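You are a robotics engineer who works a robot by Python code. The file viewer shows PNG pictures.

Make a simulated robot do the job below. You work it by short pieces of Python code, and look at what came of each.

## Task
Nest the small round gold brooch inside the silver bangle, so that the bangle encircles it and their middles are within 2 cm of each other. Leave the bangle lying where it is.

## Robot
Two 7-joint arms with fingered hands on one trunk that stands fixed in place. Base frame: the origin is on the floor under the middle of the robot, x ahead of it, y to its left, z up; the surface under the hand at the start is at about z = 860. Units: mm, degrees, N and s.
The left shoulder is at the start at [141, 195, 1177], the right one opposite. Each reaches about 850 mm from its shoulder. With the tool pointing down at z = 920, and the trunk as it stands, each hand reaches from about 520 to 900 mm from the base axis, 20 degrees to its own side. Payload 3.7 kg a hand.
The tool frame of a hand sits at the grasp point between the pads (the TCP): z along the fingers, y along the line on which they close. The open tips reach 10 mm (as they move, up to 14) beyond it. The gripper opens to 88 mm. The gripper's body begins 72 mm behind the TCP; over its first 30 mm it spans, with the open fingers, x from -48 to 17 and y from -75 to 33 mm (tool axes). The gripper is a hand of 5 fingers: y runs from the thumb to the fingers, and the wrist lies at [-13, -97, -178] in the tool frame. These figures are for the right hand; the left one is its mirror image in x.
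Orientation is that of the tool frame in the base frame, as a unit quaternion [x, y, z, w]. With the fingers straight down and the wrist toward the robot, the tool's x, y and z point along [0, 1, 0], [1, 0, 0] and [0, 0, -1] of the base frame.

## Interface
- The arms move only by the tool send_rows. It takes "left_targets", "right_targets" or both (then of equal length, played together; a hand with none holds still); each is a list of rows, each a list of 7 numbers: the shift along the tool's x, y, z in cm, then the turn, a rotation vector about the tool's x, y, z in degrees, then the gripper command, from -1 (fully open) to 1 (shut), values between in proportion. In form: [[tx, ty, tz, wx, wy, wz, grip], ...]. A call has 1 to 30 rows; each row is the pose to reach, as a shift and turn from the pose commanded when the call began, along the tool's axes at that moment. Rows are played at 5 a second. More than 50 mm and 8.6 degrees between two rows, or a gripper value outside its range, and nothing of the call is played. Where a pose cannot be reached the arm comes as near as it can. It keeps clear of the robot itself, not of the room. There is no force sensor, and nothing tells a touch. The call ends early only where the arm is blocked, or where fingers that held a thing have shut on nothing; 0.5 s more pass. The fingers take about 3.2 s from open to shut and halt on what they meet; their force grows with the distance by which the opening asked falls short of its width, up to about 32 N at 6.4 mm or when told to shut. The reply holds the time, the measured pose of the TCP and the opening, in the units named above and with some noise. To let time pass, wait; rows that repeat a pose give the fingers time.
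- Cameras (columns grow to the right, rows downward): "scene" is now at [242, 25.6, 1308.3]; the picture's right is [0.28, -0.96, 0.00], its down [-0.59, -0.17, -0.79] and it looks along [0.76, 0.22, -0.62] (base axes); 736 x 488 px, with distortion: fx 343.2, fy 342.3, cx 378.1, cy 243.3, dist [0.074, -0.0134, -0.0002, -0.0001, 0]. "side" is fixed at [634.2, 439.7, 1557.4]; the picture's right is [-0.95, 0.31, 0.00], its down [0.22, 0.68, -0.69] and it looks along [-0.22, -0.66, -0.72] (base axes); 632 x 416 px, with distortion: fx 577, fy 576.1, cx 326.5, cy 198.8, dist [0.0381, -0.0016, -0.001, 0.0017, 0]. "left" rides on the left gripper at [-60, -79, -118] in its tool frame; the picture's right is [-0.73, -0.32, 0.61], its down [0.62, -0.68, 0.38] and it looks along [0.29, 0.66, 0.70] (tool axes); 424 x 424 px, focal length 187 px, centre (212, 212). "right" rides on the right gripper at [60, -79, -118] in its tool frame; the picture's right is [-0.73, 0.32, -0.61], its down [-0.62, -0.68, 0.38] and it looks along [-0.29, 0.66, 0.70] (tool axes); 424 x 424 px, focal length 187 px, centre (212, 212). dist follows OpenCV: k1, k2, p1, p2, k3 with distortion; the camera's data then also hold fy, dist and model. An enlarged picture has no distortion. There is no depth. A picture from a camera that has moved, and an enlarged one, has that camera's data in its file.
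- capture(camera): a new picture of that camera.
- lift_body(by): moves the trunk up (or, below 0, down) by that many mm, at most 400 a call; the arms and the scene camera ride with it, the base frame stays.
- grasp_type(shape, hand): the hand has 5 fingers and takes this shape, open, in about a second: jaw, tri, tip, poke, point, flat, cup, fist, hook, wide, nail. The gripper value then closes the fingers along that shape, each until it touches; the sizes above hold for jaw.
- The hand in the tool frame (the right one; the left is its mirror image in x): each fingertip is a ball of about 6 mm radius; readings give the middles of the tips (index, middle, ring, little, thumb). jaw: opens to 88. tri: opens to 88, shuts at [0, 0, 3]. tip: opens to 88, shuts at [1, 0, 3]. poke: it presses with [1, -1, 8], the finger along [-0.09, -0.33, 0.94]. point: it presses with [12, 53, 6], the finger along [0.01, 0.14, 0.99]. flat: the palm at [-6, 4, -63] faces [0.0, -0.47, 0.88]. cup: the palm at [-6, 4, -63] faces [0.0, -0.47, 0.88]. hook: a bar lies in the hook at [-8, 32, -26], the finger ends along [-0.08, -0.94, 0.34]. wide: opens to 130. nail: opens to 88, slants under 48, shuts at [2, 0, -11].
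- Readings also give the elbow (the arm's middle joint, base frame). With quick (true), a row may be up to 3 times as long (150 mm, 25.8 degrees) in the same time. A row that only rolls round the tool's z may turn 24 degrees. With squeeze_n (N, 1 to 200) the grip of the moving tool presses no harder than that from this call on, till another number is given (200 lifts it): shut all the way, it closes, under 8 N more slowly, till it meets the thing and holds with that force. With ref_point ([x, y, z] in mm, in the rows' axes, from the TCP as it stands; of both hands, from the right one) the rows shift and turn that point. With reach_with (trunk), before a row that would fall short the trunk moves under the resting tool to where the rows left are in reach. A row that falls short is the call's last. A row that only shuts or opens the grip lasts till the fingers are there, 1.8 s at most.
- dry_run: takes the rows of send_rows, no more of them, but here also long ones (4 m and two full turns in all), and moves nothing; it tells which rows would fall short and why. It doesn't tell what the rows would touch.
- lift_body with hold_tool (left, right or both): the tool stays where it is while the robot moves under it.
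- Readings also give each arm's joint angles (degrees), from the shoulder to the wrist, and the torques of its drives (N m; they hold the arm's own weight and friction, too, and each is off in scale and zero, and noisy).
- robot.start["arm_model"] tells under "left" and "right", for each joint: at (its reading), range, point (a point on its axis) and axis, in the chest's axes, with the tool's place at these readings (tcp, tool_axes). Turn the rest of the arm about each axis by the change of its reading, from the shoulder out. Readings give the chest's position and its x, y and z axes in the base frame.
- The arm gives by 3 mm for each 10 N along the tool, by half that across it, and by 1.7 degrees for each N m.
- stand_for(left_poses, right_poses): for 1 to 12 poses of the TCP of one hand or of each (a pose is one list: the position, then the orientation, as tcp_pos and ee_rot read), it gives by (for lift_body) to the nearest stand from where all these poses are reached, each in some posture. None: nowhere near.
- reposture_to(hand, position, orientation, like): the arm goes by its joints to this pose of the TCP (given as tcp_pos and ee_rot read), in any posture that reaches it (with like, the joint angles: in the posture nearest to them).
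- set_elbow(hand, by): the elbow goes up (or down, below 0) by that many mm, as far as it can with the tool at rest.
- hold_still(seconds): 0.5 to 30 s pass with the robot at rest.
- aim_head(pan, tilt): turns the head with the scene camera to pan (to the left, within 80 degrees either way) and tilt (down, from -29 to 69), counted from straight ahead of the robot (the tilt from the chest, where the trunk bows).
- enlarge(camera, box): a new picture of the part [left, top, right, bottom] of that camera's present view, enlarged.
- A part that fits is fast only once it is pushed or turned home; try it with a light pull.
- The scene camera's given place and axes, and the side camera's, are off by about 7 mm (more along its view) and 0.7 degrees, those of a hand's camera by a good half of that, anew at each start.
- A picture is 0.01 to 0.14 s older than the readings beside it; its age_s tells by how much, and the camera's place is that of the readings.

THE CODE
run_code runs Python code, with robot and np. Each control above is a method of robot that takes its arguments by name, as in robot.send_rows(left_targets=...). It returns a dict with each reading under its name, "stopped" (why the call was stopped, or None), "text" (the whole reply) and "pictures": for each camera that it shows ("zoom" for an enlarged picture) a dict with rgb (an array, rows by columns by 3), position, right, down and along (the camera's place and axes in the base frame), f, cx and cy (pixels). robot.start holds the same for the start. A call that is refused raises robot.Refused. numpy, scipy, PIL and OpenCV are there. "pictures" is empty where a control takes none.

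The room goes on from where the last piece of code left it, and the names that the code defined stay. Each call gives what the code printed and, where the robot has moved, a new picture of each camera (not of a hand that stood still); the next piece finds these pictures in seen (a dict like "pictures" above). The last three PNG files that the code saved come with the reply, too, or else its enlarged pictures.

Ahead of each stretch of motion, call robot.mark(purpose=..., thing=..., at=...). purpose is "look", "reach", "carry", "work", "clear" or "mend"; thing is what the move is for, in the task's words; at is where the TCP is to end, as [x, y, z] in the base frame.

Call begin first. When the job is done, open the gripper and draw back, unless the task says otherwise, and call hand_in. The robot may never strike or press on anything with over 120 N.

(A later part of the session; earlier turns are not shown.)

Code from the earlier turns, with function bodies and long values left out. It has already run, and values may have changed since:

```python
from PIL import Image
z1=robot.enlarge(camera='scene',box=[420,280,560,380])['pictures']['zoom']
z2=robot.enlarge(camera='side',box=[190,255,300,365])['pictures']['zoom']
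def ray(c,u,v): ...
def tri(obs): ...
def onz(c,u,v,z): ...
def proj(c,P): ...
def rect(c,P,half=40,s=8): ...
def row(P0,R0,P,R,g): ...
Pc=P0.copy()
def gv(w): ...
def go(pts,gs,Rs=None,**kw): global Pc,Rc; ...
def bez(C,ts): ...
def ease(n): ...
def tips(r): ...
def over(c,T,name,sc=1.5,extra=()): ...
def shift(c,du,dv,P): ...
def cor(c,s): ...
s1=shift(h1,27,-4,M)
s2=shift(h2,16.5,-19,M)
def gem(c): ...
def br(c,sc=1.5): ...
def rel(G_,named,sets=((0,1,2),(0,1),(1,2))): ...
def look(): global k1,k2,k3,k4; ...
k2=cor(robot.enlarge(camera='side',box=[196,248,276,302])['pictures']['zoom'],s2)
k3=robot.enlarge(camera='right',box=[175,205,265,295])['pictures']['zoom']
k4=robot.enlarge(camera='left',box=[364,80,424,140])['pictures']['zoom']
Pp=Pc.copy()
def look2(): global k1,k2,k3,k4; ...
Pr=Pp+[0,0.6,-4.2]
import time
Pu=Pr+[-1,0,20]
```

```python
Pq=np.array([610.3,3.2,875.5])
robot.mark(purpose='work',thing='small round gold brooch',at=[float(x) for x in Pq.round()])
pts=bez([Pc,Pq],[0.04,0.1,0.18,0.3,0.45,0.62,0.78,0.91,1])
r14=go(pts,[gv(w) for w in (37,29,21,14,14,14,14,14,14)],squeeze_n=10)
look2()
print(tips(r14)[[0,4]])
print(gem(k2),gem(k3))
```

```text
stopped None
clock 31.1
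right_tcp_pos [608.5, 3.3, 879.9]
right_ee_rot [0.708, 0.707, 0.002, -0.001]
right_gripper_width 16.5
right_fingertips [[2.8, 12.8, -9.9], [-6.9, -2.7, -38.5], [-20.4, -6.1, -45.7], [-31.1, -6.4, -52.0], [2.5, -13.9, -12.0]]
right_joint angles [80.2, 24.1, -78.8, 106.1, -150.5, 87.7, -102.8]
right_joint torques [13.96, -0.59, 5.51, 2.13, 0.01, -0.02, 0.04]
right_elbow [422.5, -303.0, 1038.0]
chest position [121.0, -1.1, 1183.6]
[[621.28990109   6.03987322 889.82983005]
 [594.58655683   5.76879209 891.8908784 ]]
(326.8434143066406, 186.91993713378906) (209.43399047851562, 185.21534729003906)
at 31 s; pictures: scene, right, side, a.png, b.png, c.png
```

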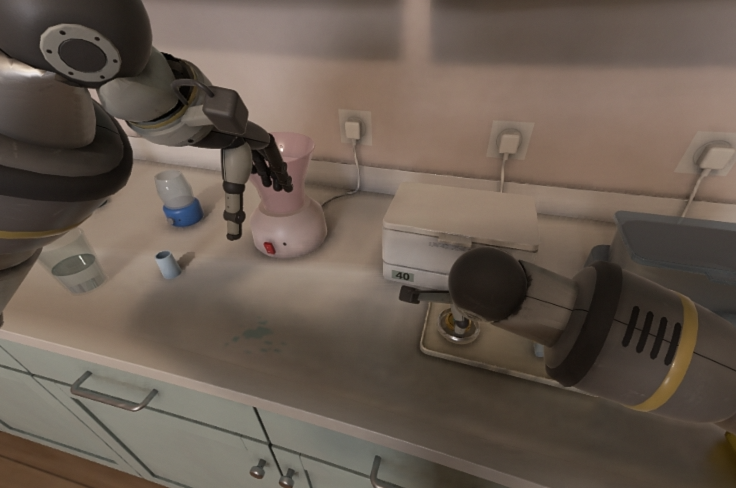

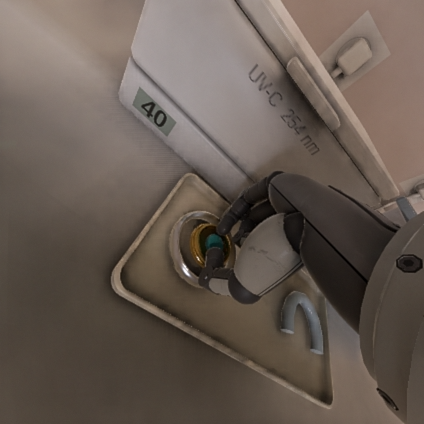

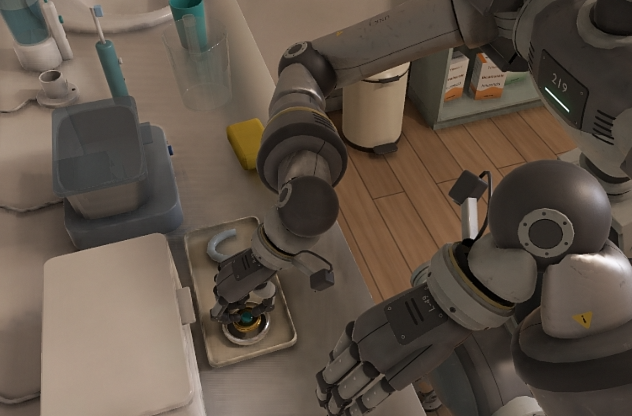

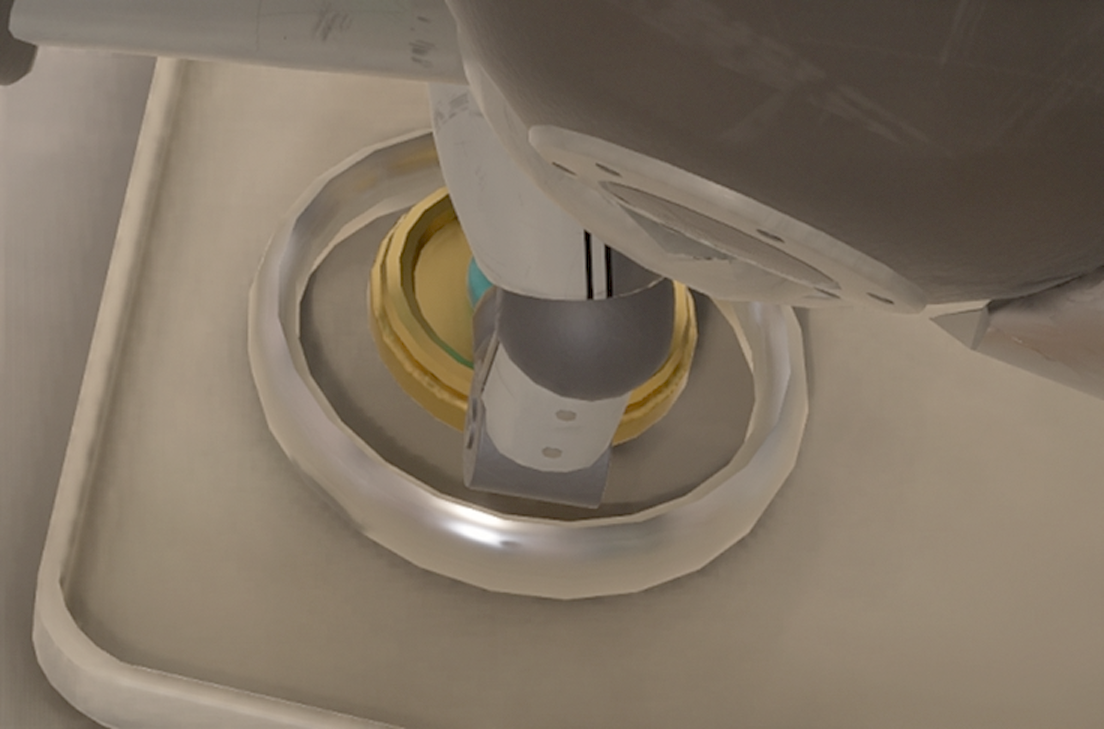

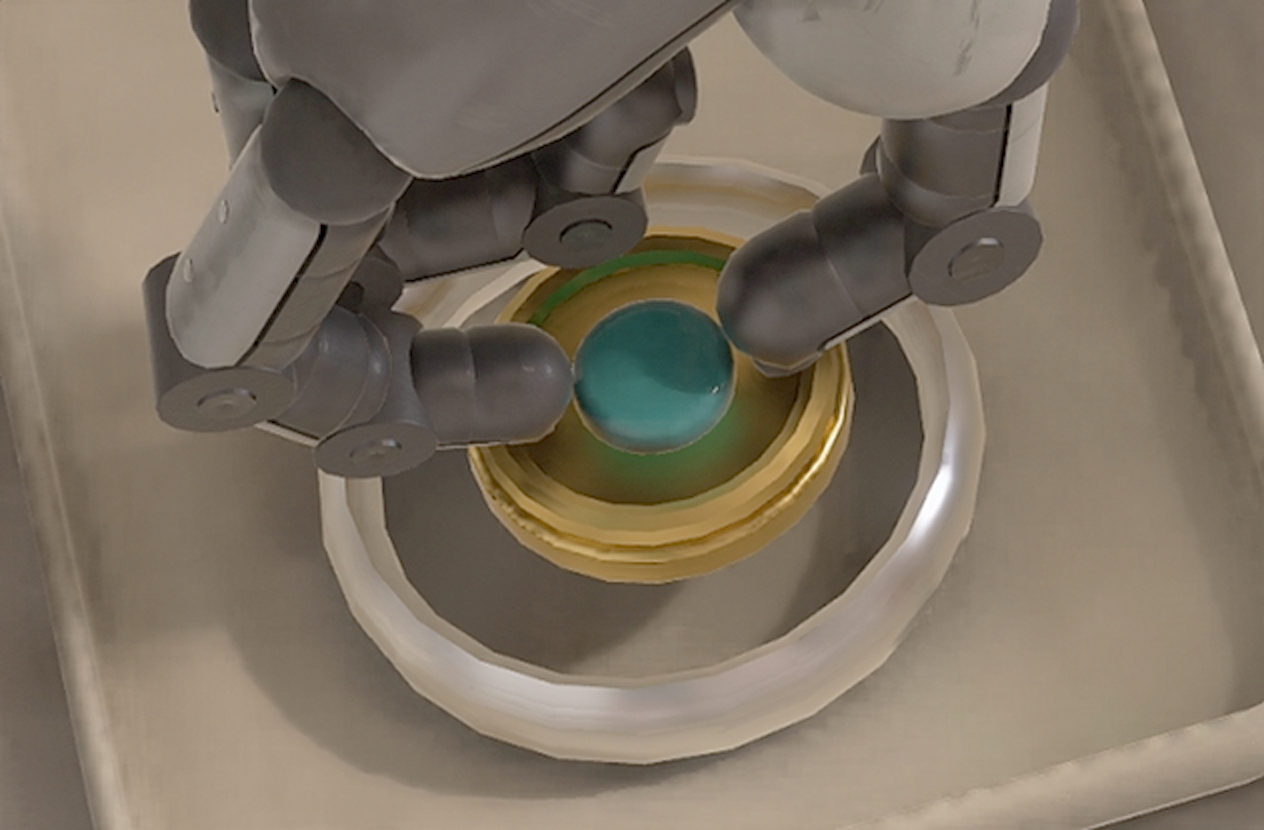

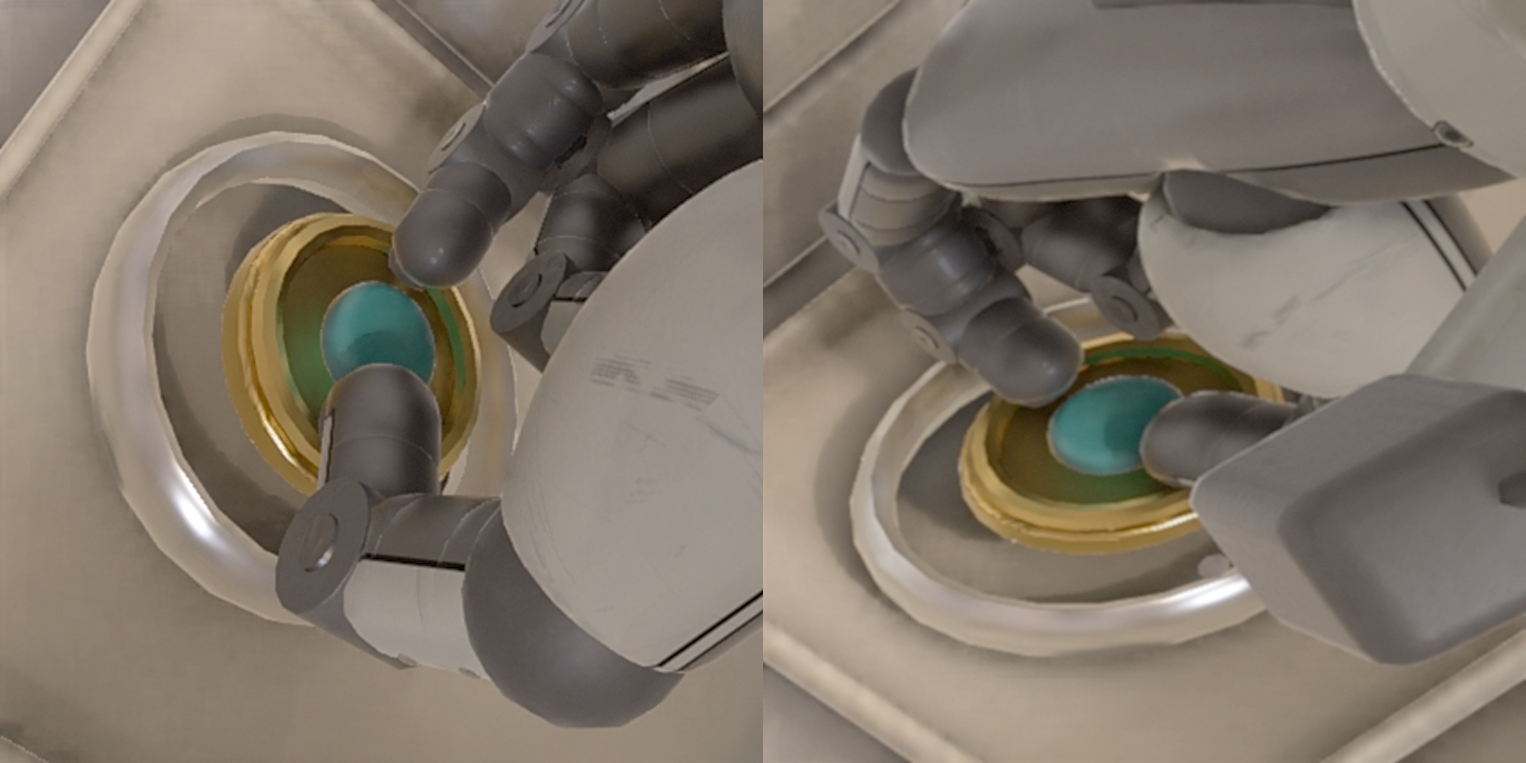

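```python
Pe=np.array([545,-110,1030.])
robot.mark(purpose='clear',thing='small round gold brooch',at=[545,-110,1030])
ts=ease(13)
pts=bez([Pc,Pc+[0,0,70],Pe],ts)
gs=[gv(float(np.clip(17+(p[2]-888)*0.6,17,88))) for p in pts]
r15=go(pts,gs)
f1=cor(robot.enlarge(camera='scene',box=[420,280,560,380])['pictures']['zoom'],s1)
f2=cor(robot.enlarge(camera='side',box=[190,255,300,365])['pictures']['zoom'],s2)
print(gem(f1),gem(f2))
print('gem',tri([(f1,*gem(f1)),(f2,*gem(f2))]))
Image.fromarray(np.hstack([z1['rgb'],f1['rgb']])).save('a.png');Image.fromarray(np.hstack([z2['rgb'],f2['rgb']])).save('b.png')
```

```text
stopped None
clock 34.2
right_tcp_pos [543.6, -111.2, 1029.9]
right_ee_rot [0.708, 0.707, 0.001, -0.001]
right_gripper_width 88.2
right_fingertips [[-0.4, 49.2, 2.1], [-6.5, -3.3, -40.2], [-21.1, -6.0, -47.9], [-31.1, -6.4, -52.0], [0.4, -51.8, 1.5]]
right_joint angles [89.5, 44.7, -63.5, 132.1, -128.4, 101.4, -105.7]
right_joint torques [14.36, 0.33, 6.57, 0.8, -0.34, -0.11, 0.08]
right_elbow [388.8, -409.7, 1108.7]
chest position [121.7, -0.7, 1183.6]
(220.0658721923828, 198.04751586914062) (324.2071838378906, 232.54067993164062)
gem (array([607.9,   5.9, 884.8]), [1.2, 1.2])
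at 34 s; pictures: scene, right, side, a.png, b.png
```

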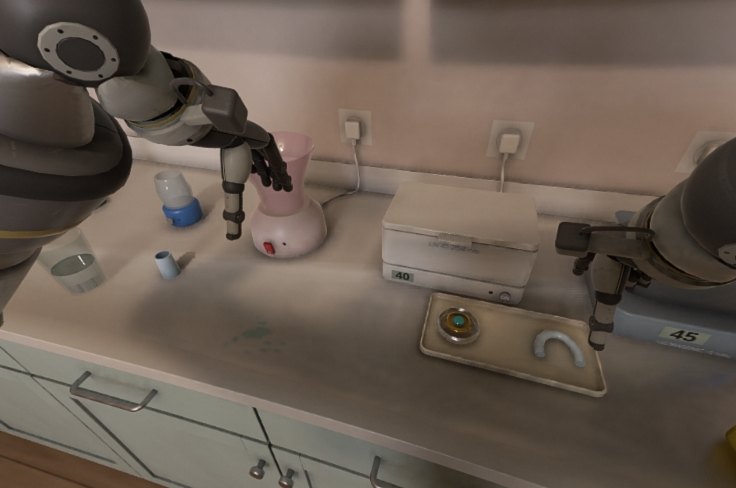

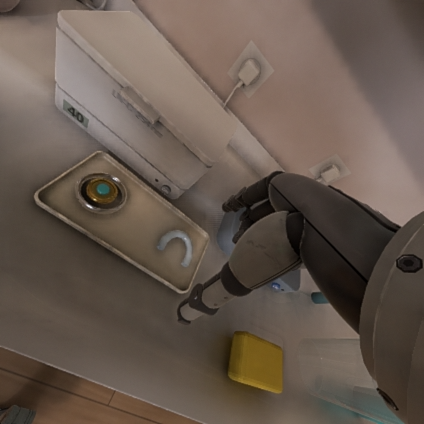

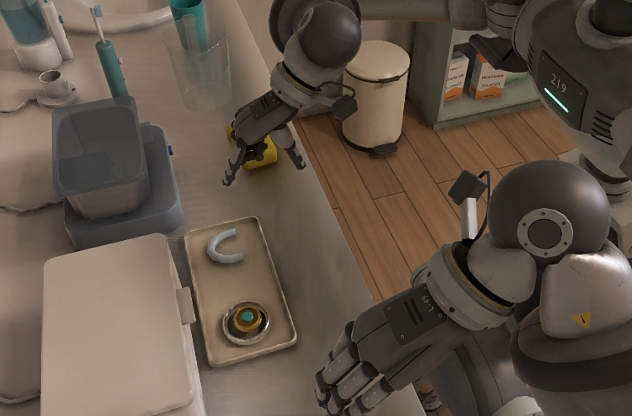

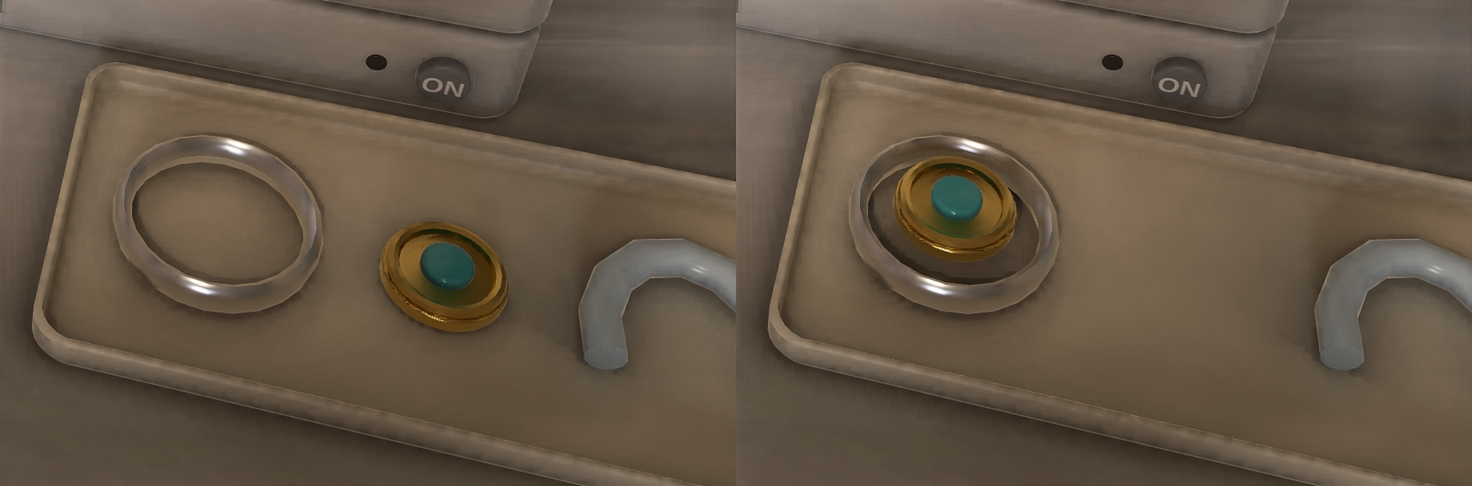

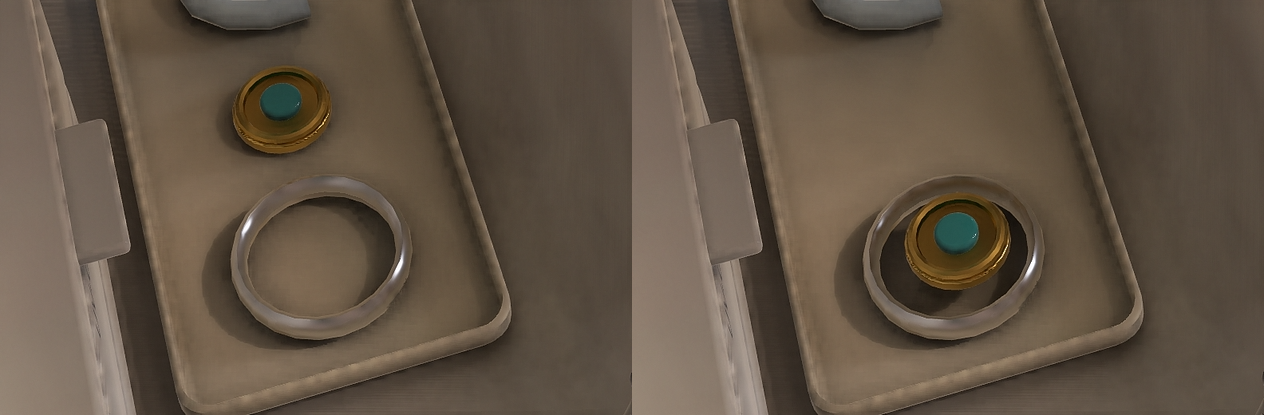

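Request:
hand_in()

```text
Handed in.
```

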